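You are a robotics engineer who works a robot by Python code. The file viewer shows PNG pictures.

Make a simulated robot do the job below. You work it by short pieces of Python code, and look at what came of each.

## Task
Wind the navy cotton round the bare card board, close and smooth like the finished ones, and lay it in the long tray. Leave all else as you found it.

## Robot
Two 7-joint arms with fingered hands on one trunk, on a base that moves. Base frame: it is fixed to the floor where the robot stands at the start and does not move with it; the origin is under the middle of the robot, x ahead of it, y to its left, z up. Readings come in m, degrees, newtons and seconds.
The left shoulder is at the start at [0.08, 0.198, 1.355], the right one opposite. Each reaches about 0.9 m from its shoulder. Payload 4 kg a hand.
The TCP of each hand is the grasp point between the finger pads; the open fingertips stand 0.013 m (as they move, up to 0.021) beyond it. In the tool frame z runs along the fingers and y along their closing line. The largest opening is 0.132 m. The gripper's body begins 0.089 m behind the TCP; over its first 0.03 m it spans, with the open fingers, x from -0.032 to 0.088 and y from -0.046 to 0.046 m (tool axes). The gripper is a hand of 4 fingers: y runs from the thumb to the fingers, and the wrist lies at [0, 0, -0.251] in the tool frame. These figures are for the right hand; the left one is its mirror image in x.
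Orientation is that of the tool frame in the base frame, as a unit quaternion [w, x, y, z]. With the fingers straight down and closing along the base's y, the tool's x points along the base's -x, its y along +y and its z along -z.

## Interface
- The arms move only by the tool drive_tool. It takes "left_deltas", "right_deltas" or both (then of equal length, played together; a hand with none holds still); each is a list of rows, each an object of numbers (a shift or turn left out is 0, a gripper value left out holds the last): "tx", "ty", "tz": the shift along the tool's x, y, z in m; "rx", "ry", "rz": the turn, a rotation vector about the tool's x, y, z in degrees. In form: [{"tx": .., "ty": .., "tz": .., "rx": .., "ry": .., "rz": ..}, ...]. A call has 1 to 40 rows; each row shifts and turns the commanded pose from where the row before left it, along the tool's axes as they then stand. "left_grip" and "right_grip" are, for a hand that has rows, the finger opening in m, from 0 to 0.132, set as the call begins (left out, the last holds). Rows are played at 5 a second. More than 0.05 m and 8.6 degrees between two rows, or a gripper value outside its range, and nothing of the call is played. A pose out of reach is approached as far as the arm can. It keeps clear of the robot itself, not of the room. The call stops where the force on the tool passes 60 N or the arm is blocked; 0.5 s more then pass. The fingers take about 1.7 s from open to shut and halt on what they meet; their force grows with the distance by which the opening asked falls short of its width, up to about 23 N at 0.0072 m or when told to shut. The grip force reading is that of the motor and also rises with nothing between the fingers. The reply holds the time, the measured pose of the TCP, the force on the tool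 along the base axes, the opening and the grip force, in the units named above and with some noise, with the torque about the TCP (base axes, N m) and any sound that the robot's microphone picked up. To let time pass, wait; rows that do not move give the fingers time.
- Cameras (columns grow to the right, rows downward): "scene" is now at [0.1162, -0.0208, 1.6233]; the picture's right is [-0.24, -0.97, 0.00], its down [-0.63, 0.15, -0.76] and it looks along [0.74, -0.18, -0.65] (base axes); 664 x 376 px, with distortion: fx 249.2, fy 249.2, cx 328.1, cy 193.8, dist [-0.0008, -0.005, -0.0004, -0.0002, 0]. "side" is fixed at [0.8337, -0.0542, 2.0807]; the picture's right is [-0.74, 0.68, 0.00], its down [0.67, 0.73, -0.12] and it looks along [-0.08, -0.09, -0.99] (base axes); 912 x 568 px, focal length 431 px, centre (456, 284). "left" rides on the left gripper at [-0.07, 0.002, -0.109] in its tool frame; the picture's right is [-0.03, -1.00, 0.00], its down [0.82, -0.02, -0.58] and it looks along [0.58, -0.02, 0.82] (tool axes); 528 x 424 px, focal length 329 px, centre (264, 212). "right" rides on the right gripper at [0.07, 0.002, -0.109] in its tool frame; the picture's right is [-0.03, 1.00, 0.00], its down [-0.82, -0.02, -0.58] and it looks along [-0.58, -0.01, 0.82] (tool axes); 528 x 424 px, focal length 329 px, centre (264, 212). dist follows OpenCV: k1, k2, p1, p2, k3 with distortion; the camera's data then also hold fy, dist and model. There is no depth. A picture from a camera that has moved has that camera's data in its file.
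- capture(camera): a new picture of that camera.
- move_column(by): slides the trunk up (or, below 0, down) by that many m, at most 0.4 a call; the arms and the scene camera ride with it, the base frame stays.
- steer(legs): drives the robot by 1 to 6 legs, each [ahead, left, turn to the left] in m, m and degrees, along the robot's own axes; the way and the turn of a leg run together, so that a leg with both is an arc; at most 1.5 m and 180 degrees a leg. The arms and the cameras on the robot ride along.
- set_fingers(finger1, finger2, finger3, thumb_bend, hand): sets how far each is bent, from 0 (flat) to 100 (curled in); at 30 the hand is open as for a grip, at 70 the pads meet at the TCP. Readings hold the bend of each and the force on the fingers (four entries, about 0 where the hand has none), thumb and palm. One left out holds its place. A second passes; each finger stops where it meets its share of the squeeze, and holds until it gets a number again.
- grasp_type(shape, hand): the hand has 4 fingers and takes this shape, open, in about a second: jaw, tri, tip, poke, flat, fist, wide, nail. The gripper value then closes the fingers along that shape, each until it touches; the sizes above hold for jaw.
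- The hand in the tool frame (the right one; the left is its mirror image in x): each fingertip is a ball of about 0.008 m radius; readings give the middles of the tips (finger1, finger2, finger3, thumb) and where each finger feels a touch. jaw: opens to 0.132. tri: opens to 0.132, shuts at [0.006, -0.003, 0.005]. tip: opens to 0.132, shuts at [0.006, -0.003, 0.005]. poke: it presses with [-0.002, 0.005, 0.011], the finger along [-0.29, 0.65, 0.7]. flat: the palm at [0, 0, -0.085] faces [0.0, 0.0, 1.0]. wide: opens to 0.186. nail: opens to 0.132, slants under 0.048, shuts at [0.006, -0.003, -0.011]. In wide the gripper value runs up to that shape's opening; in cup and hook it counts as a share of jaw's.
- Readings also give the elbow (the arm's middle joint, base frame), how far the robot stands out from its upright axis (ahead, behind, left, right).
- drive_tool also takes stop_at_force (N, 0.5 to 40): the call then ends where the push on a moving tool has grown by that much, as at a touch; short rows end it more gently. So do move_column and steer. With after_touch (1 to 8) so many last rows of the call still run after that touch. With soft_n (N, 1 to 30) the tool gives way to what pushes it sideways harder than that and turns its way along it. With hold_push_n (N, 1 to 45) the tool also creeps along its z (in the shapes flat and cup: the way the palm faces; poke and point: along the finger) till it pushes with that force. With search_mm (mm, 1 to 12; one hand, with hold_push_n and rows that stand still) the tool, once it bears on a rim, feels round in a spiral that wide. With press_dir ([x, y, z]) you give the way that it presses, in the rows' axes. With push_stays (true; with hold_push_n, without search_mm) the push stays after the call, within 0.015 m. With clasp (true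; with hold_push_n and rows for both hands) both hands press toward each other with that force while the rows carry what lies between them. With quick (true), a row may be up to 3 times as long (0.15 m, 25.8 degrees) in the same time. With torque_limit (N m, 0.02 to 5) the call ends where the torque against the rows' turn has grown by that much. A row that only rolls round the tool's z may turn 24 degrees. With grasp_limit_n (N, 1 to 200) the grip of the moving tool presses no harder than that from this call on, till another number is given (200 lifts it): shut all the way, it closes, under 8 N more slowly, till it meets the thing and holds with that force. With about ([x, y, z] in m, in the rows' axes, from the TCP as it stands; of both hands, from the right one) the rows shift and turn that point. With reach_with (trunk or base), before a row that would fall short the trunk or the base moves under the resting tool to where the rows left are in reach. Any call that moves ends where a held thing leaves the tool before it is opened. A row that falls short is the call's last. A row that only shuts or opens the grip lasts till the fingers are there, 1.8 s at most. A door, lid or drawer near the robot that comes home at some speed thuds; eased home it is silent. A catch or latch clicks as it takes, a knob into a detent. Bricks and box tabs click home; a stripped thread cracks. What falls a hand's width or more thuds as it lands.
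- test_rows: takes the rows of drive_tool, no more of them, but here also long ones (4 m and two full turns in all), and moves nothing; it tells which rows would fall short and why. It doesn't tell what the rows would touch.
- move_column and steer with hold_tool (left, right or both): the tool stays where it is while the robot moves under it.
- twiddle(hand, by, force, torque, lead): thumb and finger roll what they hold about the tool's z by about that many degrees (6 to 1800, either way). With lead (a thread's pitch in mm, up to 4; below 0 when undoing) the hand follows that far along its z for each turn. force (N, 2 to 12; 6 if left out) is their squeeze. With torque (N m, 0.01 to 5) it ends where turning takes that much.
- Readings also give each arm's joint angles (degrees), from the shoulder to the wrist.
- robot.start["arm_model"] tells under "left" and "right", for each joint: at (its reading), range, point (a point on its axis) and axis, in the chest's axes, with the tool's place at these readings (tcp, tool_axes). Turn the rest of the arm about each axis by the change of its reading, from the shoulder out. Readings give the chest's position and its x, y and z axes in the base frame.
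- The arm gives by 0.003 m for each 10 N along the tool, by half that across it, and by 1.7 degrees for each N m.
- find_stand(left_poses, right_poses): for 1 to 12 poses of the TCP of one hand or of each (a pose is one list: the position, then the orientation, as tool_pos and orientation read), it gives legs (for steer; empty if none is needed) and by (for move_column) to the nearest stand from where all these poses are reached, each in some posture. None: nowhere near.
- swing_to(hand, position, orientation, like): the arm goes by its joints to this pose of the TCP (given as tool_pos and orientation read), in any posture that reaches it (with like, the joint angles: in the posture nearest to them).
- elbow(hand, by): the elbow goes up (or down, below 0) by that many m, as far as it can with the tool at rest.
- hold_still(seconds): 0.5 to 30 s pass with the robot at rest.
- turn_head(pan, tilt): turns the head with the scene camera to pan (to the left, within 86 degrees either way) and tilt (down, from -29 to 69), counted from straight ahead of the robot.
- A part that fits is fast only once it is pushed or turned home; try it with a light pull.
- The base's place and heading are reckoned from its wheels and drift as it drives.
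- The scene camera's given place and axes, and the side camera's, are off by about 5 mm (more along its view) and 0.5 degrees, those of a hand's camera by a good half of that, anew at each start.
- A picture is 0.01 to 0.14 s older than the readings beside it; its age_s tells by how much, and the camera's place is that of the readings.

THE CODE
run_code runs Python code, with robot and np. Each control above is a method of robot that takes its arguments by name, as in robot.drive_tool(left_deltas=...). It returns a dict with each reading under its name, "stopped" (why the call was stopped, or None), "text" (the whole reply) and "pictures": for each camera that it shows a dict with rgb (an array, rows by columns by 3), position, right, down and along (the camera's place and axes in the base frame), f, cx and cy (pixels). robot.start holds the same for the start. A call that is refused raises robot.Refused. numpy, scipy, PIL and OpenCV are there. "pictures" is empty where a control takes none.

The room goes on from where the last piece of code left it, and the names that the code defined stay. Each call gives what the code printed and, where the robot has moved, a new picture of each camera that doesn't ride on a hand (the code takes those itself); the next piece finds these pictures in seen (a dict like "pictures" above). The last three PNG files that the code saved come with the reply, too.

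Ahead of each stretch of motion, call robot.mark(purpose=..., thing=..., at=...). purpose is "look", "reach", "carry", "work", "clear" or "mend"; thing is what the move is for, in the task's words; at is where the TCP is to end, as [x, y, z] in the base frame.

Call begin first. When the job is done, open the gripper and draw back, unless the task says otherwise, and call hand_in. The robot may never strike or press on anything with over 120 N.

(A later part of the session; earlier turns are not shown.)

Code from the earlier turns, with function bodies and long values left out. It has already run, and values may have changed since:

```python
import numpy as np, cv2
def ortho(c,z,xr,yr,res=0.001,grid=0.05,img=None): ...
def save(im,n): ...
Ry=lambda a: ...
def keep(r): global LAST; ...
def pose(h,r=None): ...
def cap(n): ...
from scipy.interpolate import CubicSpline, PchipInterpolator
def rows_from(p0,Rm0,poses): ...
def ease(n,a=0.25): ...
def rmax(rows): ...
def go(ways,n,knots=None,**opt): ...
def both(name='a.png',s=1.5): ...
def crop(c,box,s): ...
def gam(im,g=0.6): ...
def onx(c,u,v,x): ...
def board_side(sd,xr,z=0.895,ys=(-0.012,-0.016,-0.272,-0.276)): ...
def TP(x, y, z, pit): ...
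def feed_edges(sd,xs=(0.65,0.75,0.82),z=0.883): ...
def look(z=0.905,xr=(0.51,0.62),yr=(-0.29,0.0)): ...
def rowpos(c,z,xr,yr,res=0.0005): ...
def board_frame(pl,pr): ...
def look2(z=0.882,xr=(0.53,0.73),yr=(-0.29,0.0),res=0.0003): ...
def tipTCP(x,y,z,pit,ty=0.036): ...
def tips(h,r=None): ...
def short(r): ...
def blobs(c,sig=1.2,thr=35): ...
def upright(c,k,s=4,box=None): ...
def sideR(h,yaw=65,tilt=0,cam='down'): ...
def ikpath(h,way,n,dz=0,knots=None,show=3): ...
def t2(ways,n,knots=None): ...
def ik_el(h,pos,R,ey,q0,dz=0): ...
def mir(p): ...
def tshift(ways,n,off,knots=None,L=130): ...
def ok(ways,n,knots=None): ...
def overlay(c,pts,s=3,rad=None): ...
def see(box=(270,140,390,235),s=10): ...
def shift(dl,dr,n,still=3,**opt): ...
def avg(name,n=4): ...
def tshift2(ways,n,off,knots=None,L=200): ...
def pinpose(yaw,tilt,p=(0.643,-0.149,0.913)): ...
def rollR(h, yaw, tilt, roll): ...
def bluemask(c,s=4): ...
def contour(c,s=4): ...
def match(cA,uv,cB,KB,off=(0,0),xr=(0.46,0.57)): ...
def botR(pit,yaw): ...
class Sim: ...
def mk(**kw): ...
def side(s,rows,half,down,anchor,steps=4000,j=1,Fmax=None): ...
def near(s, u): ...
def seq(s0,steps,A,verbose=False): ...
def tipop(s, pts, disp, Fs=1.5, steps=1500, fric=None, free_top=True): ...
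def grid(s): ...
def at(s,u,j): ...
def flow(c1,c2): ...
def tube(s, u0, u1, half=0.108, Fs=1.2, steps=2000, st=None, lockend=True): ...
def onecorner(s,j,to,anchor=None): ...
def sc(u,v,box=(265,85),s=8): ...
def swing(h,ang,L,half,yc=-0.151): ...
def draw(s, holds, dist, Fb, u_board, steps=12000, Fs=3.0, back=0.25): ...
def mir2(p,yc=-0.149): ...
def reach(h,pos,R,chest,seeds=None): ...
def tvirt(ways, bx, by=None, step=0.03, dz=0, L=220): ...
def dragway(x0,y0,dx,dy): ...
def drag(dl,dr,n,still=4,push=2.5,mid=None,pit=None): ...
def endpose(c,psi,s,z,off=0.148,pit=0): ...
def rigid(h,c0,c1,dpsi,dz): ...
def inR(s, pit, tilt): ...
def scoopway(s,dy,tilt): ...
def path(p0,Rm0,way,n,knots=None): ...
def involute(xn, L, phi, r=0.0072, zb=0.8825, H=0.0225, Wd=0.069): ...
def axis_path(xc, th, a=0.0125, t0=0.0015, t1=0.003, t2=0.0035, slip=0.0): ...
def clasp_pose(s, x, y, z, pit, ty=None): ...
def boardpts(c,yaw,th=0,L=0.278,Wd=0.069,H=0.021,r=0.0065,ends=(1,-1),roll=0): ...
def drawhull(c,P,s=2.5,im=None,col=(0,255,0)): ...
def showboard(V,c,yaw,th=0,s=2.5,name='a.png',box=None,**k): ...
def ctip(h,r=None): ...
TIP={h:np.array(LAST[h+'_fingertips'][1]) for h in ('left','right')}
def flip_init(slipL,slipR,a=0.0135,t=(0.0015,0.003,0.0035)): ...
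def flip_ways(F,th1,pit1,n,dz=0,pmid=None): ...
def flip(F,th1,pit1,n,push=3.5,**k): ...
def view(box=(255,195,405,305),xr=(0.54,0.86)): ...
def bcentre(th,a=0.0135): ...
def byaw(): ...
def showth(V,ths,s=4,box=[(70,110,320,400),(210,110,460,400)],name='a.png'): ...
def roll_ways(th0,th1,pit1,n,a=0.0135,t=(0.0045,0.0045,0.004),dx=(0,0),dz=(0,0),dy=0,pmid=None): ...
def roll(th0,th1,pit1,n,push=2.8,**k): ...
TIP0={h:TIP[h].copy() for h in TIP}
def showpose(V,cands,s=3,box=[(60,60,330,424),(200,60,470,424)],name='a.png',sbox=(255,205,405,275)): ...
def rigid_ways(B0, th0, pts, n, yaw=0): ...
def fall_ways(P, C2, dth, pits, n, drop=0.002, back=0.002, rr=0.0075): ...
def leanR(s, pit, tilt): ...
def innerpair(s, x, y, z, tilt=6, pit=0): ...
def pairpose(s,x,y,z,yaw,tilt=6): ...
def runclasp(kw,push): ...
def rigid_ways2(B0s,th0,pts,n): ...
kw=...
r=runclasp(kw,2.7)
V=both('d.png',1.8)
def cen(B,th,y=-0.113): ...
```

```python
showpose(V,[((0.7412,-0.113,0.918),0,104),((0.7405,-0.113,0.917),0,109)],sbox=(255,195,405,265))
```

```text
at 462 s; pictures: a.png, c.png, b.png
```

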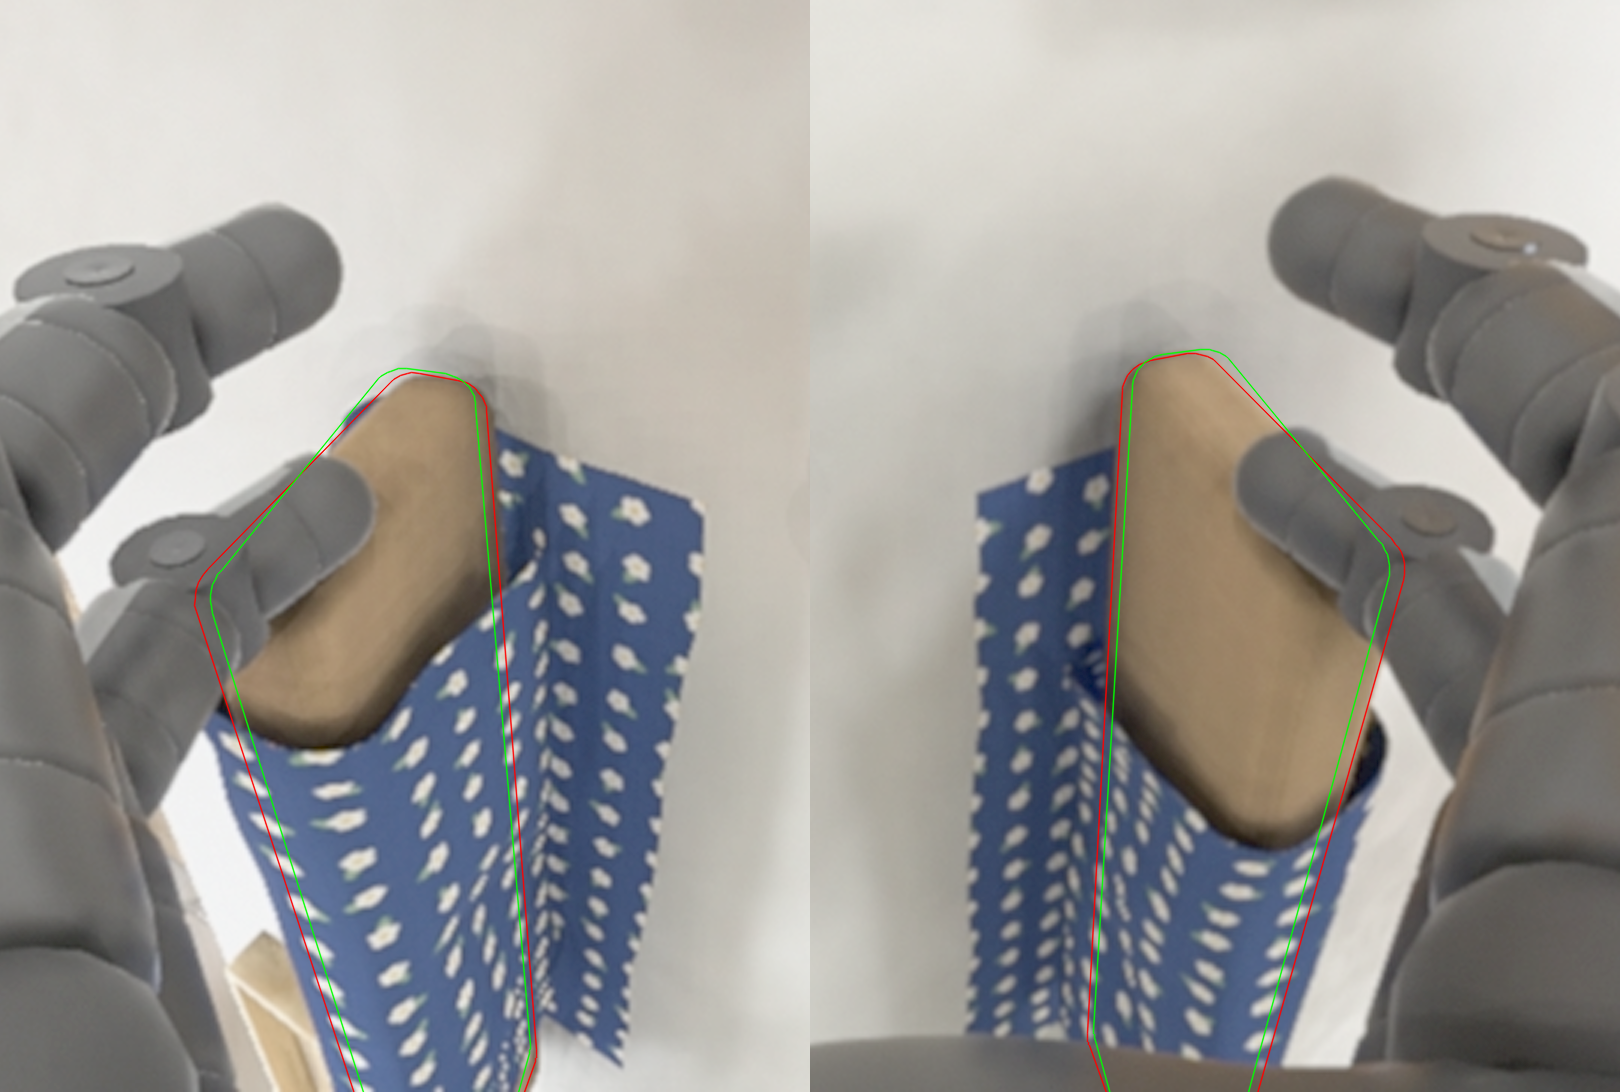

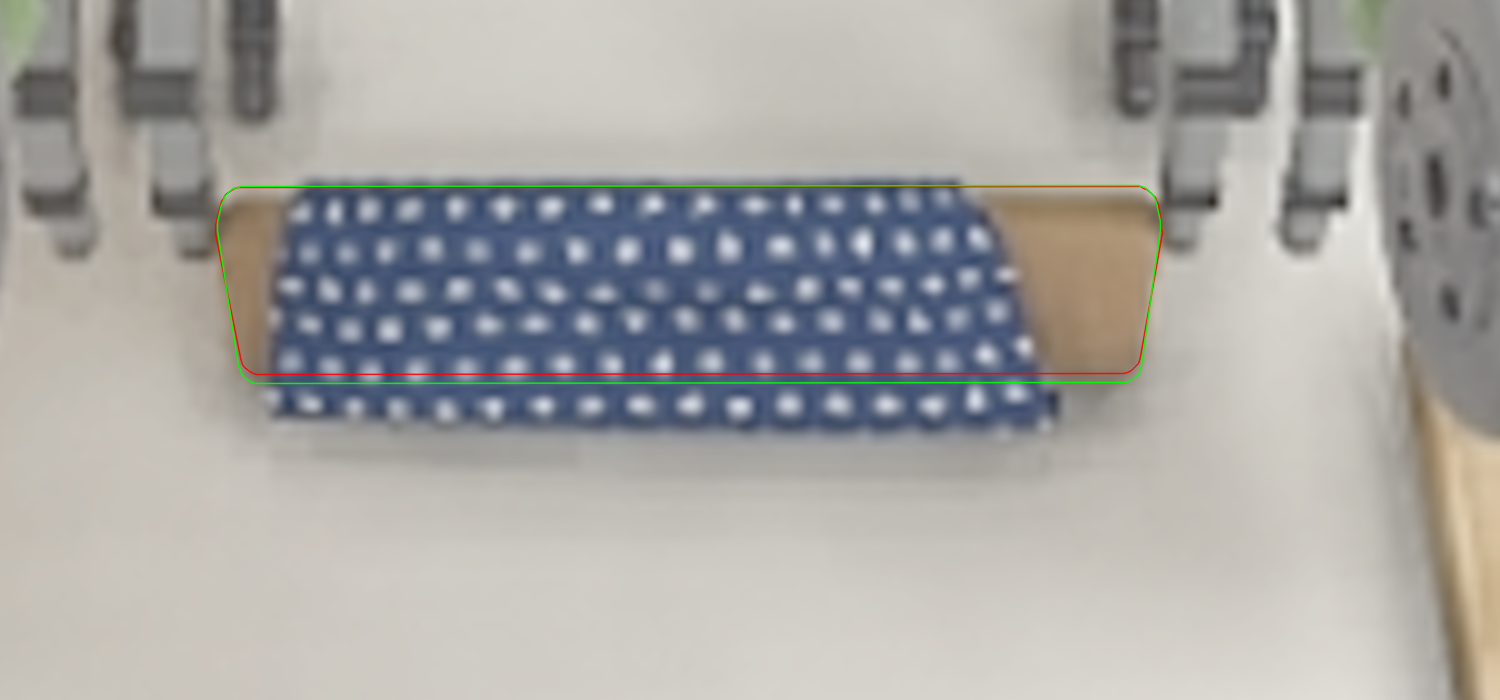

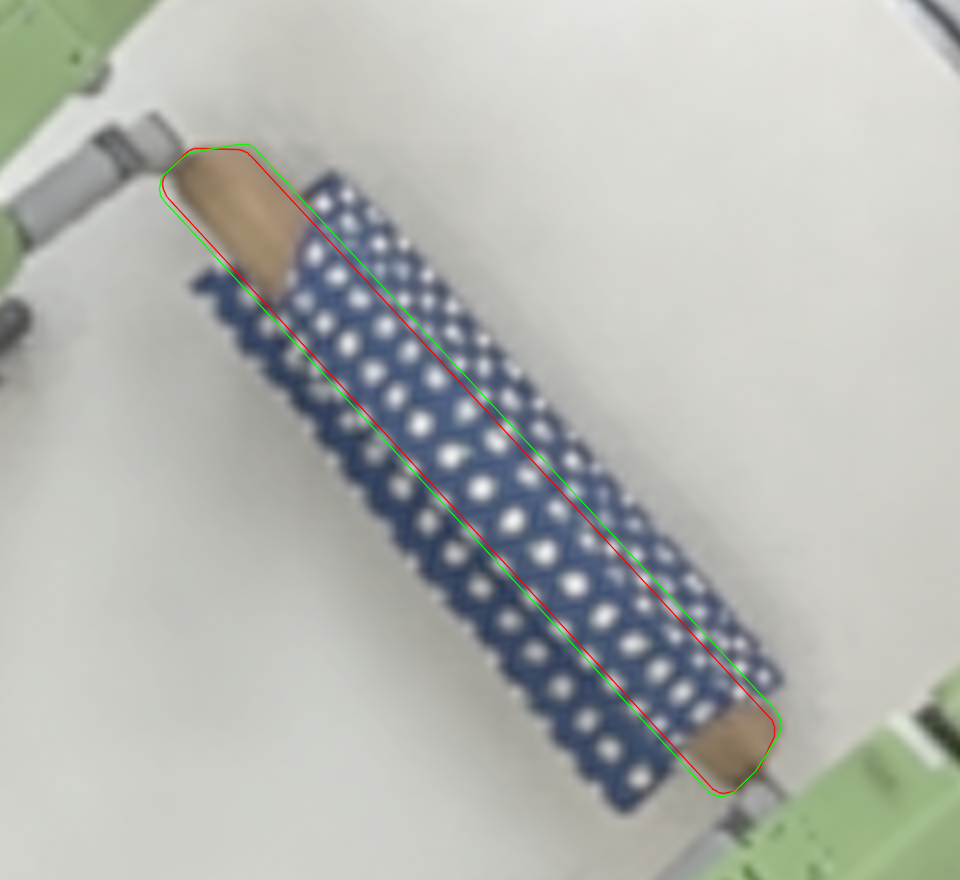

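```python
kw={}
for h,dz in (('left',0.0035),('right',0.0015)):
    p0,R0=pose(h)
    kw[h+'_deltas']=rows_from(p0,R0,path(p0,R0,[(p0+[-0.003,0,dz],R0),(p0+[-0.012,0,dz],R0),(p0+[-0.0155,0,dz-0.002],R0)],7))
r=runclasp(kw,2.7)
V=both('d.png',1.8);V['s']=avg('scene');V['d']=avg('side')
showpose(V,[((0.725,-0.113,0.9175),0,105)],sbox=(255,195,405,265))
```

```text
t 463.9 stop None []
   left [0.7736, 0.053, 0.9174] F [-0.1, 3.3, -0.2] w 0.0697 ff [0.0, 2.9, 0.0, 0.1, 0.0, 0.1]
   right [0.7743, -0.2771, 0.9199] F [-0.5, -2.0, -0.1] w 0.0701 ff [0.0, 3.0, 0.0, 0.1, 0.0, 0.1]
[0.735  0.0347 0.9353] [ 0.7345 -0.259   0.9383] [None, [0.0256, 0.0457, 0.0005], None, None] [None, [-0.0249, 0.0471, -0.0014], None, None]
at 464 s; pictures: scene, side, a.png, c.png, b.png
```

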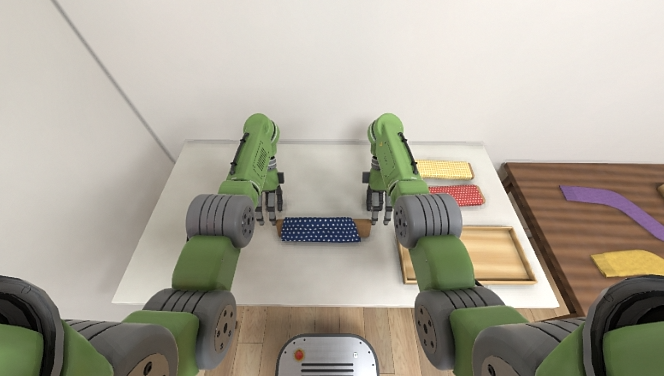

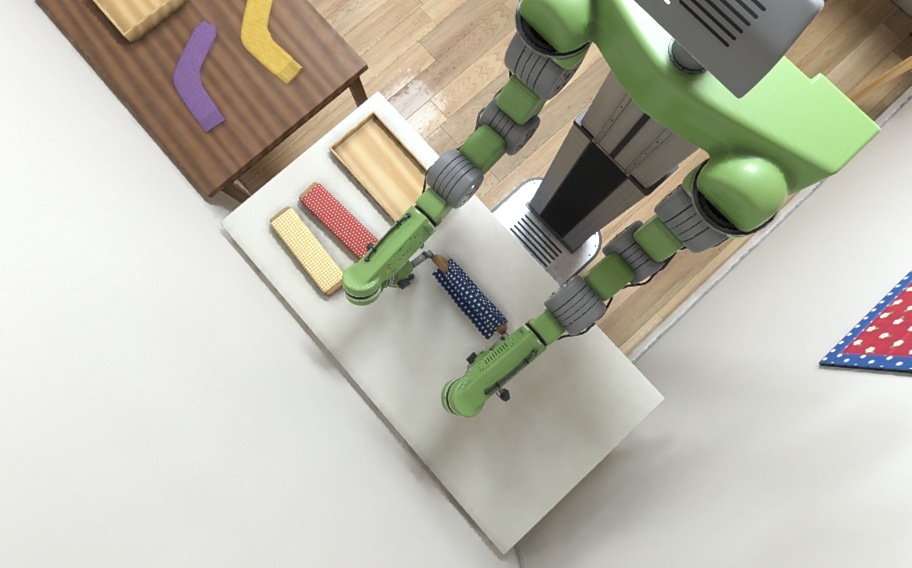

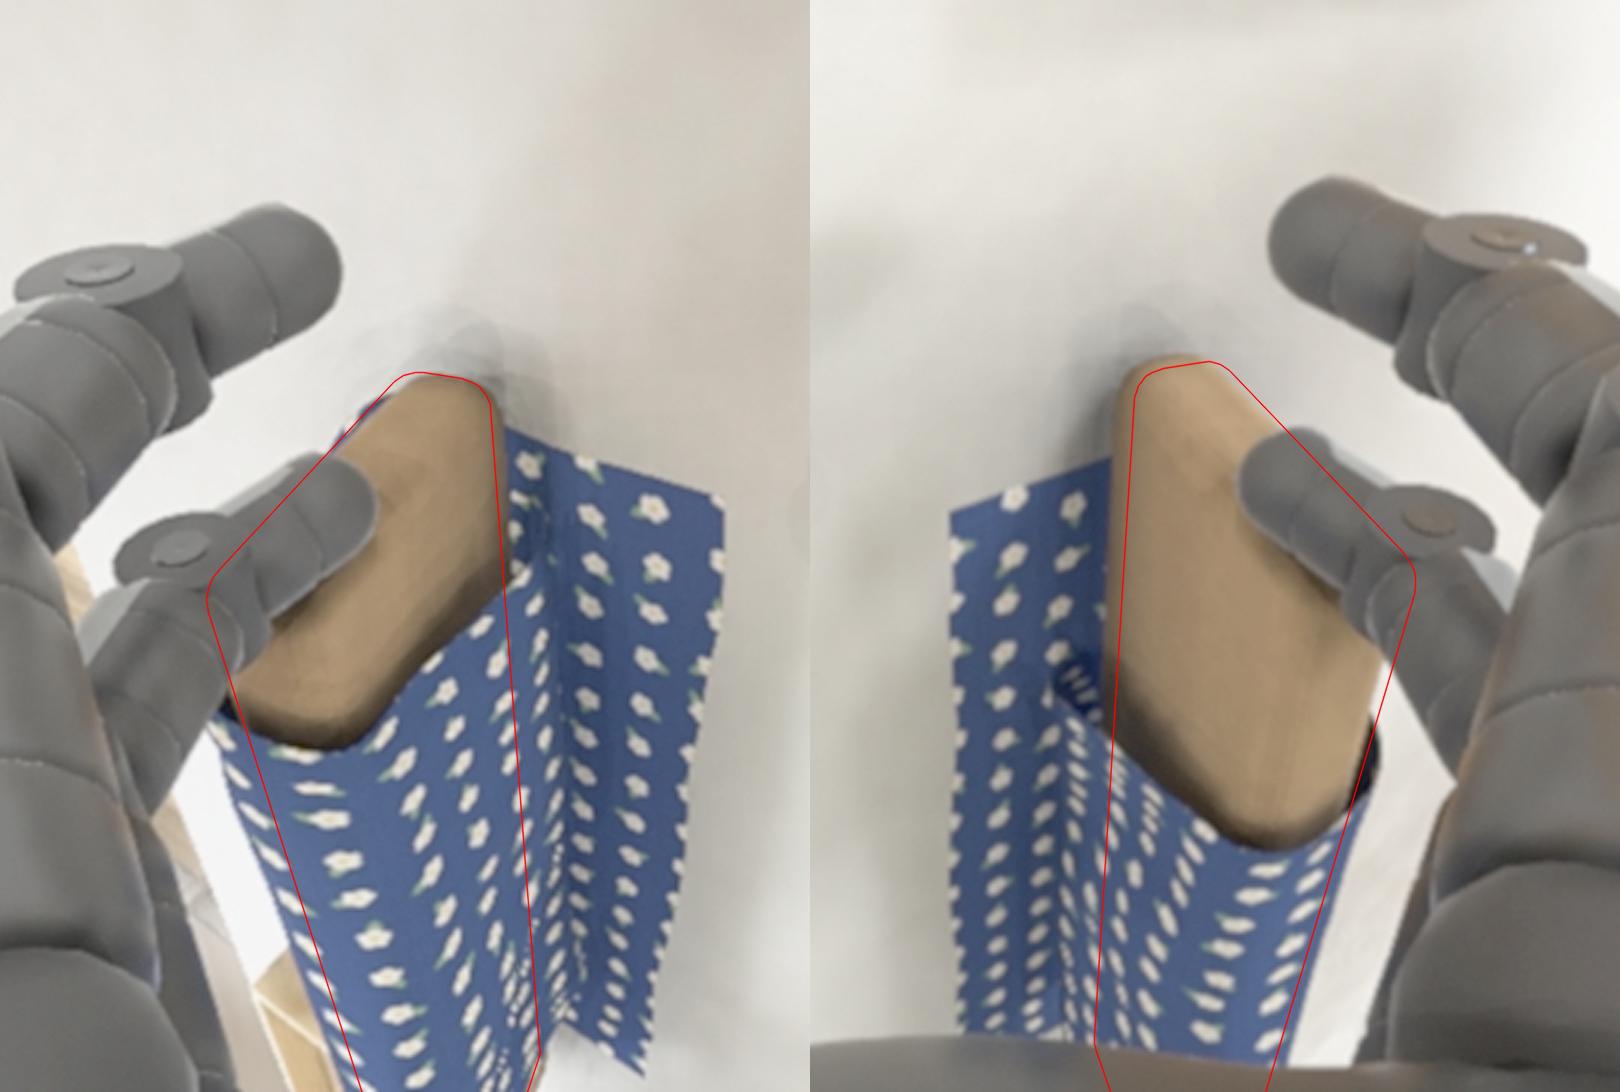

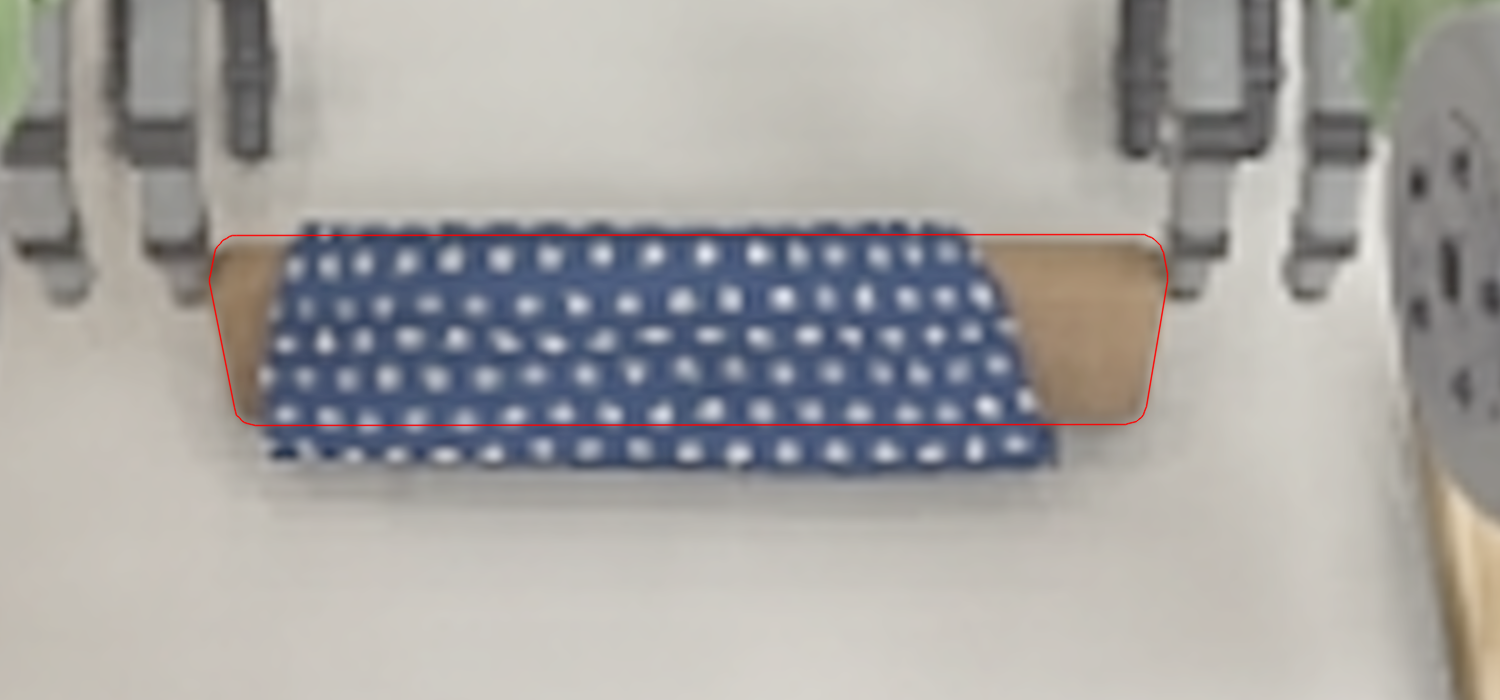

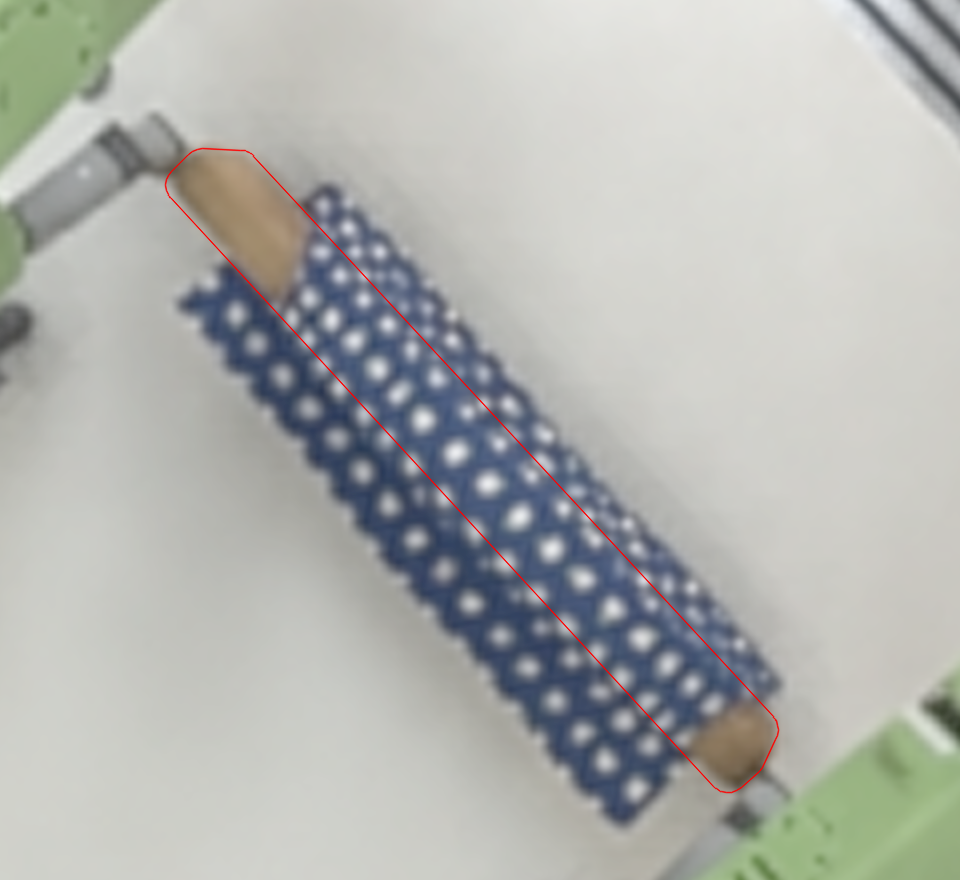

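```python
kw=fall_ways((0.0447,0.002),(0.7226,0.8893),69,[(0.1,28.5),(0.2,26),(0.35,21),(0.5,14),(0.75,0),(1,-16)],14,drop=0,back=0)
for k in kw: kw[k]=[{}]*3+kw[k]
r=runclasp(kw,1.7)
V=both('b.png',1.8);V['s']=cap('scene');V['d']=cap('side')
save(gam(crop(V['s'],(255,195,405,275),9)),'c.png')
save(gam(ortho(V['d'],0.897,(0.66,0.86),(-0.33,0.08),res=0.0004,grid=0.02)),'a.png')
# let go at once, so that the cloth is not kept trembling under the held board
if r['stopped'] is None:
    robot.mark(purpose='clear',thing='card board',at=[0.82,0.06,0.915])
    r=shift((0,0.005,0.001),(0,-0.005,0.001),3,still=0);short(r)
    V=view(box=(255,195,405,275),xr=(0.66,0.86))
```

```text
[0.7395 0.9345] [0.8144 0.8924]
[0.7562 0.9275] [0.8359 0.8951]
[0.7716 0.9157] [0.8565 0.9019]
[0.7826 0.901 ] [0.8679 0.9112]
[0.7861 0.8928] [0.8688 0.9165]
t 467.9 stop None []
   left [0.8254, 0.0512, 0.9115] F [-0.1, 0.0, -0.1] w 0.0697 ff [0.1, 0.1, 0.0, 0.1, 0.0, 0.0]
   right [0.8261, -0.2765, 0.9121] F [0.4, -0.4, 1.7] w 0.0701 ff [0.0, 2.2, 0.0, 0.0, 0.0, 0.0]
[0.7862 0.0329 0.895 ] [ 0.7871 -0.2585  0.8955] None [None, [-0.0213, 0.0589, -0.0075], None, None]
t 471.1 stop None []
   left [0.8253, 0.0562, 0.9134] F [0.2, -0.8, 0.4] w 0.0697 ff [0.0, 0.1, 0.0, 0.0, 0.0, 0.0]
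   right [0.8253, -0.2815, 0.9123] F [0.3, -0.3, 0.1] w 0.0702 ff [0.0, 0.1, 0.0, 0.1, 0.0, 0.0]
at 471 s; pictures: scene, side, b.png, c.png, a.png
```

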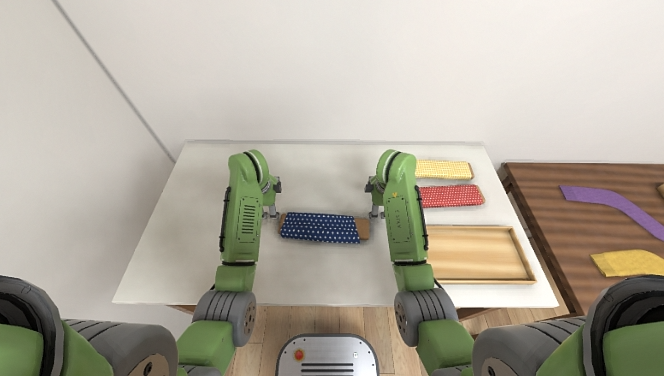

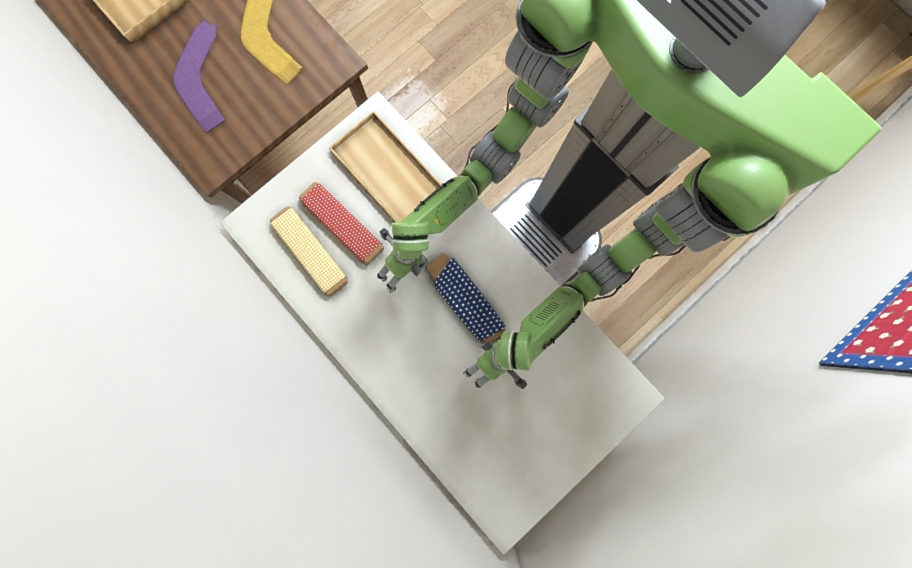

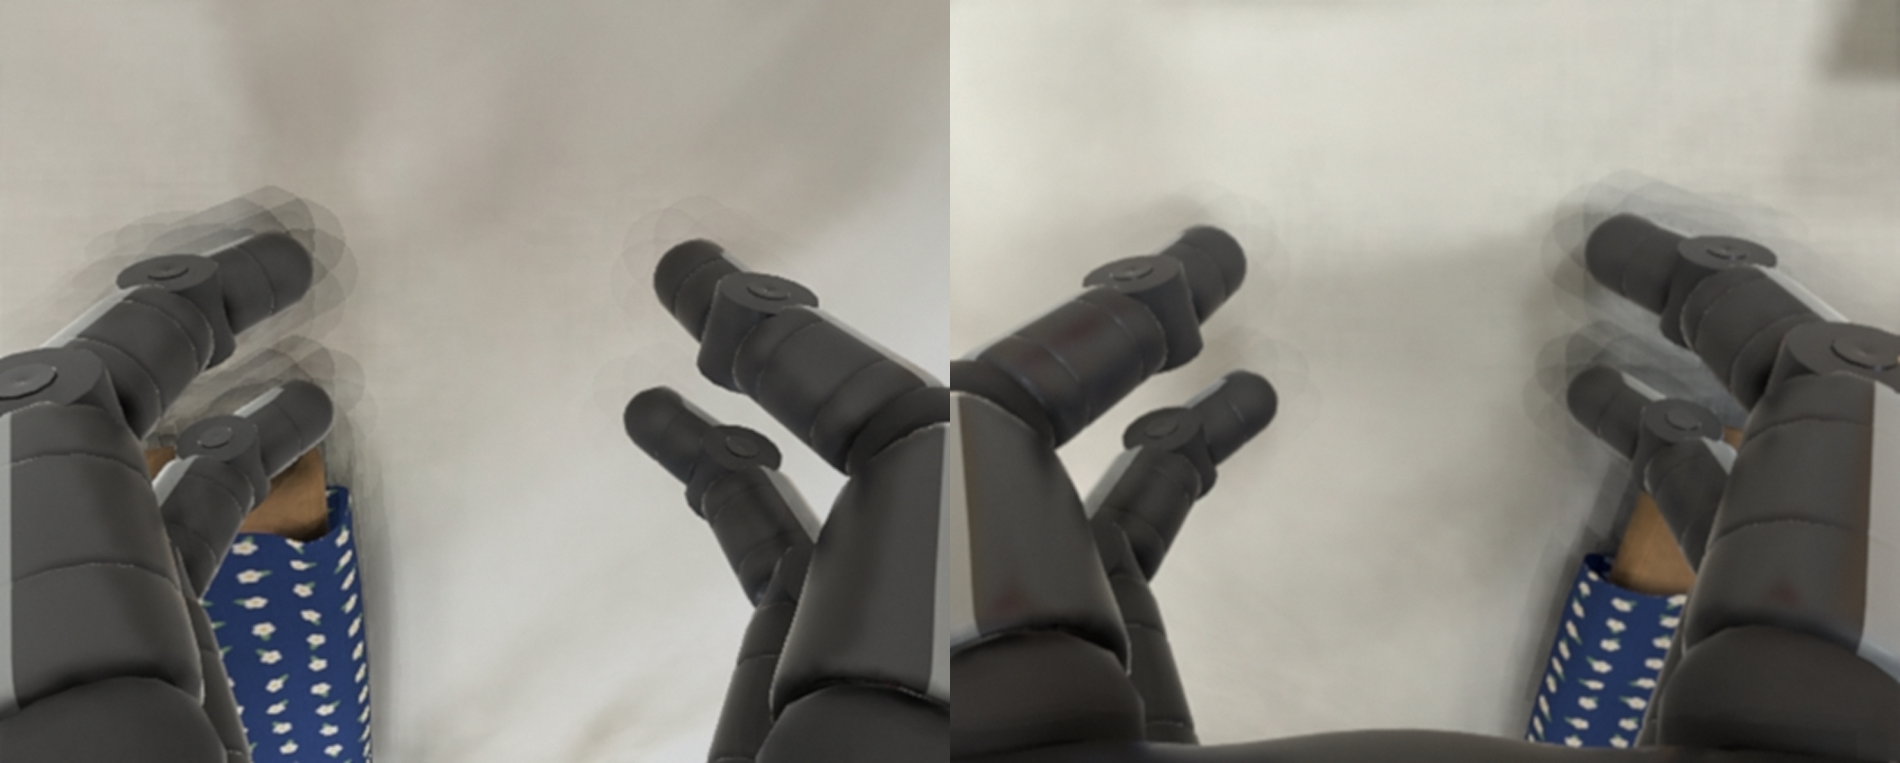

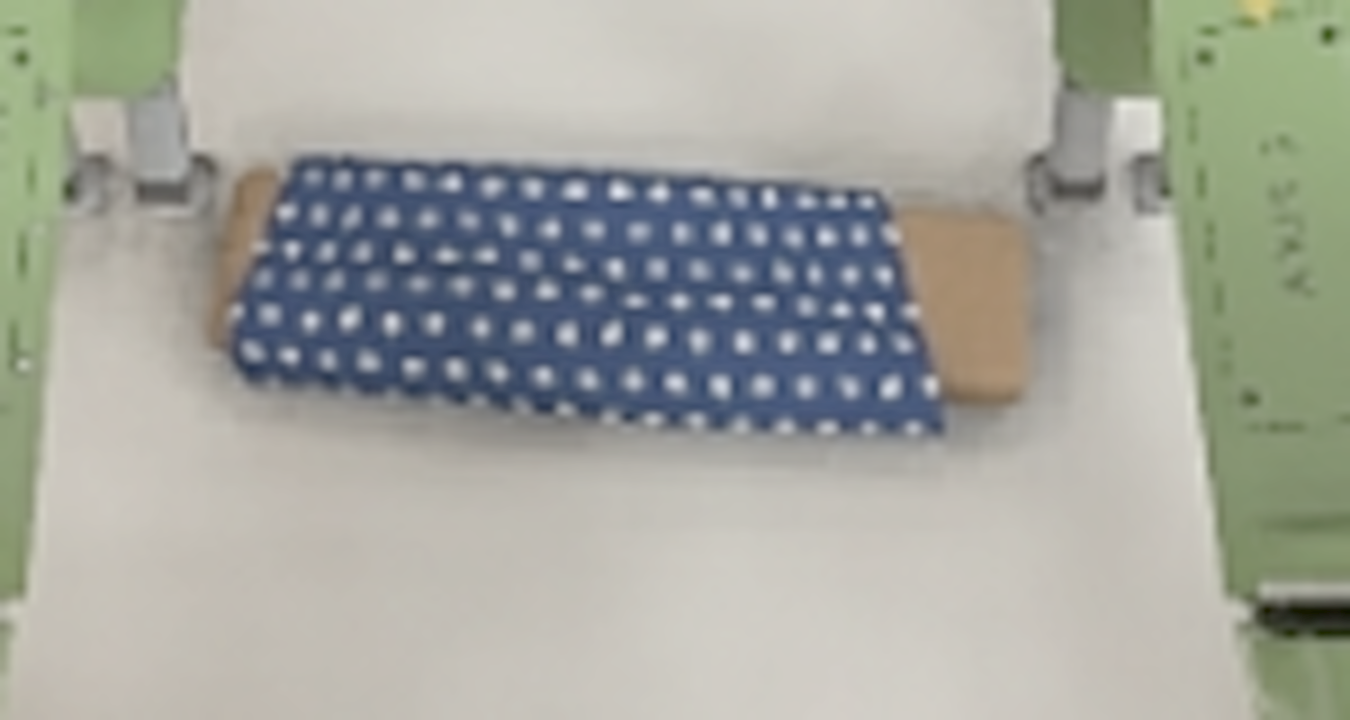

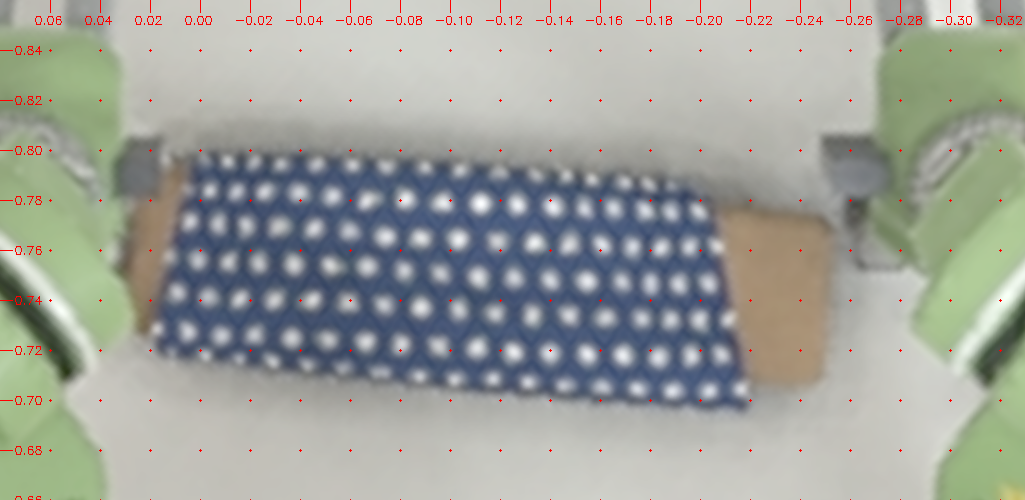

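```python
bc=np.array([0.745,-0.112]);psi=-4.3
W={}
for h,s in (('left',1),('right',-1)):
    p,R=pose(h)
    W[h]=[(p+[-0.012,0,0.02],R),endpose(bc+[0.012,0],psi,s,0.945,off=0.166,pit=-16)]
robot.mark(purpose='reach',thing='card board',at=[0.785,0.054,0.92])
if ok(W,9):
    r=go(W,9);short(r)
    V=dict(l=avg('left'),r=avg('right'),s=avg('scene'),d=avg('side'))
    save(np.hstack([gam(crop(V[k],(130,120,400,424),3.6)) for k in 'lr']),'b.png')
    save(np.vstack([gam(ortho(V[k],0.909,(0.68,0.81),(-0.28,0.05),res=0.00025,grid=0.01)) for k in 'lr']),'a.png')
    save(gam(crop(V['s'],(265,200,385,255),13)),'c.png')
```

```text
t 473.3 stop None []
   left [0.7684, 0.054, 0.9443] F [0.3, 0.6, 0.2] w 0.0697 ff [0.1, 0.1, 0.0, 0.0, 0.1, 0.1]
   right [0.7458, -0.2768, 0.9446] F [0.8, -0.4, 0.0] w 0.0702 ff [0.0, 0.0, 0.1, 0.0, 0.0, 0.0]
at 473 s; pictures: scene, side, b.png, a.png, c.png
```

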